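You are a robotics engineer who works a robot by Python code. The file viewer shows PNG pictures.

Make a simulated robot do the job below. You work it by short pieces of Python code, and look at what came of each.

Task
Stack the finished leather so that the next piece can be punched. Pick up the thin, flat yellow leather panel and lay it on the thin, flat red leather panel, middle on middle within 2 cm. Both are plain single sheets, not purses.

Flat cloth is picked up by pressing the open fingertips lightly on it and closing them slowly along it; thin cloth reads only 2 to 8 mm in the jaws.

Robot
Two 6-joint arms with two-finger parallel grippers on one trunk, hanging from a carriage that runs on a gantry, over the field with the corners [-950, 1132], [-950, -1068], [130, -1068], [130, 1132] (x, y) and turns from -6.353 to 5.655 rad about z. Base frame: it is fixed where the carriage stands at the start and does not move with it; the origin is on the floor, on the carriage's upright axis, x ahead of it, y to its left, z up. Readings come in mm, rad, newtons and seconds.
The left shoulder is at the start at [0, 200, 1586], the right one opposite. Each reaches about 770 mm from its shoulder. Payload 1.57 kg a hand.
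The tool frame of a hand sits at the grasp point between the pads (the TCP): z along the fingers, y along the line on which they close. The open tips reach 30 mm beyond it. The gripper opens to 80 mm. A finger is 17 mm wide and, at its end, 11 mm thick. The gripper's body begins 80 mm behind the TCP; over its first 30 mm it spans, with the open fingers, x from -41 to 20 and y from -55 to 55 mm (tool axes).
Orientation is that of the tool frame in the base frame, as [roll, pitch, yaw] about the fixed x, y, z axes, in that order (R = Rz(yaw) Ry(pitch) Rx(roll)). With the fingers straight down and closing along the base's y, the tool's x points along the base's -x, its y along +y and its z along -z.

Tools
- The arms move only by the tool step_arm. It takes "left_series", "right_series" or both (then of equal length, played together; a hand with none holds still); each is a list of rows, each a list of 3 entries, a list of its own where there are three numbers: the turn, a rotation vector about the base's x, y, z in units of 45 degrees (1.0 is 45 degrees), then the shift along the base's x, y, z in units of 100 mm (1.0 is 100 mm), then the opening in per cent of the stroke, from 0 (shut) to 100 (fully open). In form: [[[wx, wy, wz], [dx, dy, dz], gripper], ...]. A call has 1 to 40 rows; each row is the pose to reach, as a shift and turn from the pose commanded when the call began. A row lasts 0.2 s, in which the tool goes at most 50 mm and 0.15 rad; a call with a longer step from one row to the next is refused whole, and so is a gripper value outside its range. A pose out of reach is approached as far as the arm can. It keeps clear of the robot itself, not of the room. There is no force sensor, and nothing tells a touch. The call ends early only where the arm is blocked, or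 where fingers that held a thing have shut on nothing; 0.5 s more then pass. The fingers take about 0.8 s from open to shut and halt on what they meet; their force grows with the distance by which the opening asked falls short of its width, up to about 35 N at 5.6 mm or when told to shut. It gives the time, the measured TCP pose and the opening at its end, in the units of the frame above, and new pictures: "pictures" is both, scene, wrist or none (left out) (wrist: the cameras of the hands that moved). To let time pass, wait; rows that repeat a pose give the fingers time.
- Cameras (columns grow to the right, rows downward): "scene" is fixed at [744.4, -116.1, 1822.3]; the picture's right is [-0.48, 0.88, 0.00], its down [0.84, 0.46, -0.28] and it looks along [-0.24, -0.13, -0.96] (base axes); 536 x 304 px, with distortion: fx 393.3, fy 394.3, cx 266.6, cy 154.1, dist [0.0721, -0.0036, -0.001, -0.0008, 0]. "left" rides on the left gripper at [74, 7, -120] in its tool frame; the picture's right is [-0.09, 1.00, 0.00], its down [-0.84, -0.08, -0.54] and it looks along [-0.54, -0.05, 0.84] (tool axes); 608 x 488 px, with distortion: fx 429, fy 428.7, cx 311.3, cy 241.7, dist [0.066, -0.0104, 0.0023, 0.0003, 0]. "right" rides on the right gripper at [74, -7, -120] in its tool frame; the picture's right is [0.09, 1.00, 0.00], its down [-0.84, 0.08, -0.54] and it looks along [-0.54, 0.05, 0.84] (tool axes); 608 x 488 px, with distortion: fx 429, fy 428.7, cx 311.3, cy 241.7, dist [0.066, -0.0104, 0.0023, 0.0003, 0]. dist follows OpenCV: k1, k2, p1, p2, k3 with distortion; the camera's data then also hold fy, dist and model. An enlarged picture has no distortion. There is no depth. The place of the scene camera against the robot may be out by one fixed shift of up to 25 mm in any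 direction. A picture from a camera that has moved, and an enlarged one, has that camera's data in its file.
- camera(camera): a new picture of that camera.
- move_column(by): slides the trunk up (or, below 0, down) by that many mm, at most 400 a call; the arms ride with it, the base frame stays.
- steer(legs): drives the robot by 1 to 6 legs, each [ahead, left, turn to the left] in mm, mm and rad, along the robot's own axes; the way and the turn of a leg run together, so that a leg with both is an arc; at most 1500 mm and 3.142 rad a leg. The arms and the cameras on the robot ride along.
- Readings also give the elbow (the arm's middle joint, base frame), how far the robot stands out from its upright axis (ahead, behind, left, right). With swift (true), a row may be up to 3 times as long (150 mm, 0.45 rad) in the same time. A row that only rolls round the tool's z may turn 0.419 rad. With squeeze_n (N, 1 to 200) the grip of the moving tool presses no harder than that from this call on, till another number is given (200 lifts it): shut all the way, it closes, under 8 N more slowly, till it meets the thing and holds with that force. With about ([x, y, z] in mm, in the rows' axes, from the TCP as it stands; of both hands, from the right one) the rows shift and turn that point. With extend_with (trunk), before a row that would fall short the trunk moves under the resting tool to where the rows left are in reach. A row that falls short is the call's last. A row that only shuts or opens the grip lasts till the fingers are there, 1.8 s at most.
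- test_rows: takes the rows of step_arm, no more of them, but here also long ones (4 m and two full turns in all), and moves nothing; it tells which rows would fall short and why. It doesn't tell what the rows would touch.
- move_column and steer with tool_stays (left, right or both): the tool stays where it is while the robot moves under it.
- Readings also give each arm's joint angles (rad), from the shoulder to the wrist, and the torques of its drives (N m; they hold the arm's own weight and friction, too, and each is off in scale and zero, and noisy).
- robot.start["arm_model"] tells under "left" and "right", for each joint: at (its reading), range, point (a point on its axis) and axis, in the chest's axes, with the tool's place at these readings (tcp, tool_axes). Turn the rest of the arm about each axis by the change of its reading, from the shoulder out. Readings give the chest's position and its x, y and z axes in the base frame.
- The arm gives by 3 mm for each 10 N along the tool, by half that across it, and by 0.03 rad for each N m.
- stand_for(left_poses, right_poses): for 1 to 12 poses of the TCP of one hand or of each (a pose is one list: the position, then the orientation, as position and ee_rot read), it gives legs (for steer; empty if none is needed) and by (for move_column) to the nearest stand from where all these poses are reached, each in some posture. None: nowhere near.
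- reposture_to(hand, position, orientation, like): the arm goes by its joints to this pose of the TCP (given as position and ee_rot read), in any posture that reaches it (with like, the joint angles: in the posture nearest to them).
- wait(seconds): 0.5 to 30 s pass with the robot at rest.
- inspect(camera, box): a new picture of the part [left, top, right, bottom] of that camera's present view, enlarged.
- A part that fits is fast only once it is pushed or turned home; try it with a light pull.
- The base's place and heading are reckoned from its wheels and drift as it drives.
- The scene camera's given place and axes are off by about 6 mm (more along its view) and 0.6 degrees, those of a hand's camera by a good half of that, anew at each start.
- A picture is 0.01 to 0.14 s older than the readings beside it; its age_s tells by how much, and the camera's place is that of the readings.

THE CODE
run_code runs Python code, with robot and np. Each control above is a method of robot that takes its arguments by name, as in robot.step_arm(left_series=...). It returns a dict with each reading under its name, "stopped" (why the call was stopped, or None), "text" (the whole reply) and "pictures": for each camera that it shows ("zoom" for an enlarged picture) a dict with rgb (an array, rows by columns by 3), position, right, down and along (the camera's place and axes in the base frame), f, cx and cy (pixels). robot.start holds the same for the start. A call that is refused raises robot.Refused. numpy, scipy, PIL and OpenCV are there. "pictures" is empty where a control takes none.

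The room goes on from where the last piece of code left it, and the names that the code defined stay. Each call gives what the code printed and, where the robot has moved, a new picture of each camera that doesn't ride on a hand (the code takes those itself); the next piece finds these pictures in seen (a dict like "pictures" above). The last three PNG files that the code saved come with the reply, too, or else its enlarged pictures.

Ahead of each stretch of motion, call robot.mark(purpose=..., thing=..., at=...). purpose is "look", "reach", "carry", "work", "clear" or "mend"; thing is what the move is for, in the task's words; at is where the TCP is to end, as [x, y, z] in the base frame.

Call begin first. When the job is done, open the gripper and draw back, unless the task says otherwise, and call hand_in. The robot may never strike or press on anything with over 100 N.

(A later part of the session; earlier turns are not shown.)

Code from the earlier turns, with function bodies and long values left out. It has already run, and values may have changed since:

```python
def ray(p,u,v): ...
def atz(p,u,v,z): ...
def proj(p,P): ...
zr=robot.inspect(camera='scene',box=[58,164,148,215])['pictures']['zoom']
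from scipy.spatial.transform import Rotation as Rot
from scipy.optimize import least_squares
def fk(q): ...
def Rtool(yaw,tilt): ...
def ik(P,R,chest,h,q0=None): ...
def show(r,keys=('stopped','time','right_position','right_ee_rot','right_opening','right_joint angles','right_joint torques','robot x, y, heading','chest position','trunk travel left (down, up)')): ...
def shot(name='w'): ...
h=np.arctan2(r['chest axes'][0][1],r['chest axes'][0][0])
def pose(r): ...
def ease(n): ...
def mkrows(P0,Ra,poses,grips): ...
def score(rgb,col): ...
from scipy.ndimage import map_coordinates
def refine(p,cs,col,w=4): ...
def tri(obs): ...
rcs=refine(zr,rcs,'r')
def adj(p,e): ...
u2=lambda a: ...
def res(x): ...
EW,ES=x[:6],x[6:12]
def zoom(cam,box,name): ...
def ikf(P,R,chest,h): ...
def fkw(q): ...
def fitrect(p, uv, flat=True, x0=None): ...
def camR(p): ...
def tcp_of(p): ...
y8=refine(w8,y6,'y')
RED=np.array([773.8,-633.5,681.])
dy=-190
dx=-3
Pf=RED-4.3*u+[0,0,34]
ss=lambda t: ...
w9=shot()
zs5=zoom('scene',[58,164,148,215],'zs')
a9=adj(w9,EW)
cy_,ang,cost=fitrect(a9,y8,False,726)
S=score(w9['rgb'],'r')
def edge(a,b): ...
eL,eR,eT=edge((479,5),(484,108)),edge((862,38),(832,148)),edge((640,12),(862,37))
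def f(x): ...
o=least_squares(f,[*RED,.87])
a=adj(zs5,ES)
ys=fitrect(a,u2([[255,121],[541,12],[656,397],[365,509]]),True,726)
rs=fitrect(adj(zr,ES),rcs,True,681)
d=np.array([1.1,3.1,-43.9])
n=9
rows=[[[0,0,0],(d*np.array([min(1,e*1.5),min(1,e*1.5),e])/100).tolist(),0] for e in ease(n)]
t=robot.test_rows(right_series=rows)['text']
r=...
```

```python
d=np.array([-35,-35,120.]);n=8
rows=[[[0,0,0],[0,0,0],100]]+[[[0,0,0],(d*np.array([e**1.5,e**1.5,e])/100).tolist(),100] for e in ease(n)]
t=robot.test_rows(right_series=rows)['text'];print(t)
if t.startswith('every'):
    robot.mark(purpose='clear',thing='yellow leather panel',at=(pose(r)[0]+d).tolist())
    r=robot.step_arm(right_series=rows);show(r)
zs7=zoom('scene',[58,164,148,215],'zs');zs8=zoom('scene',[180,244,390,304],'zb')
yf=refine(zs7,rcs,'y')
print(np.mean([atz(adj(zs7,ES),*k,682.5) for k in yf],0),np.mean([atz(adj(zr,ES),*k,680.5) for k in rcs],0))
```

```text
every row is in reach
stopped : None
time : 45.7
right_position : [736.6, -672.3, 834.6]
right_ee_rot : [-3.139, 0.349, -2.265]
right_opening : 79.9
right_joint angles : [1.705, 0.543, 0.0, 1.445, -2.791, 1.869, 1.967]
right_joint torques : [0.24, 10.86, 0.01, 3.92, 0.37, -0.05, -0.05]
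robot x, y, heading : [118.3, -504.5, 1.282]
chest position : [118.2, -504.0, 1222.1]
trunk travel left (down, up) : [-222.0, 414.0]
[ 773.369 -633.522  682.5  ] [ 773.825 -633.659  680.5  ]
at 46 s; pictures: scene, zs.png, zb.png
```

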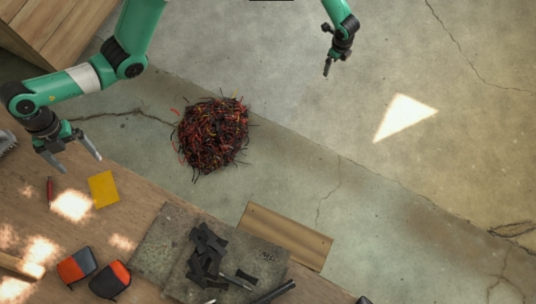

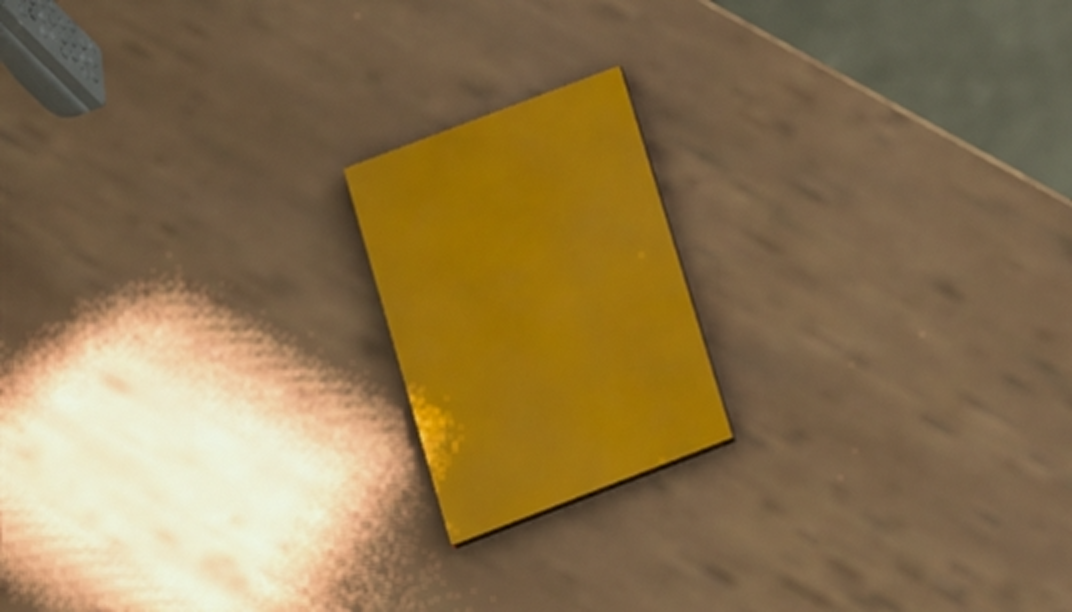

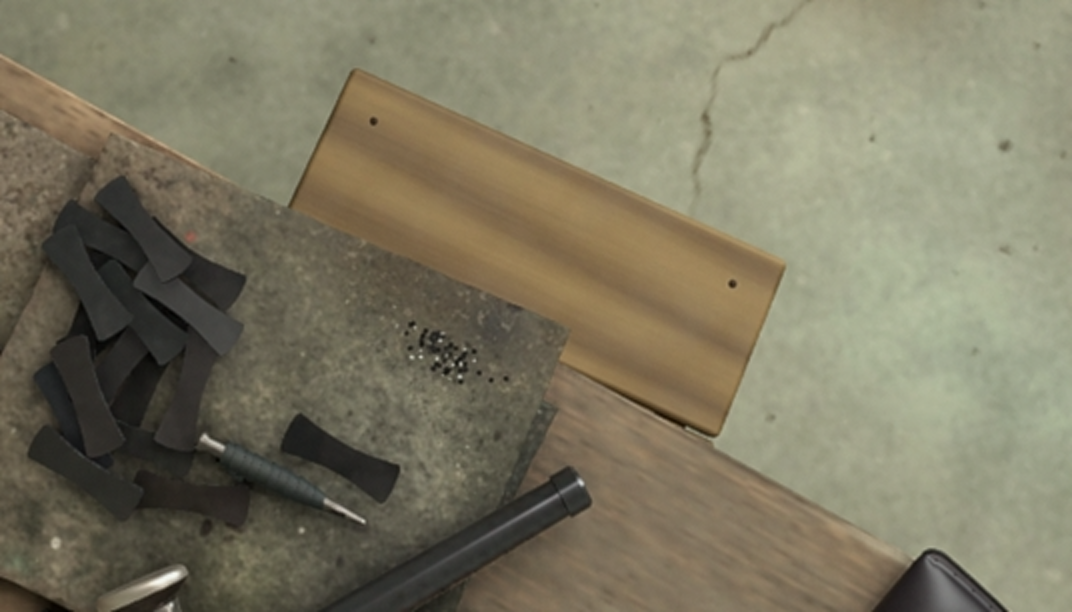

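Request:
hand_in()

```text
Handed in.
```

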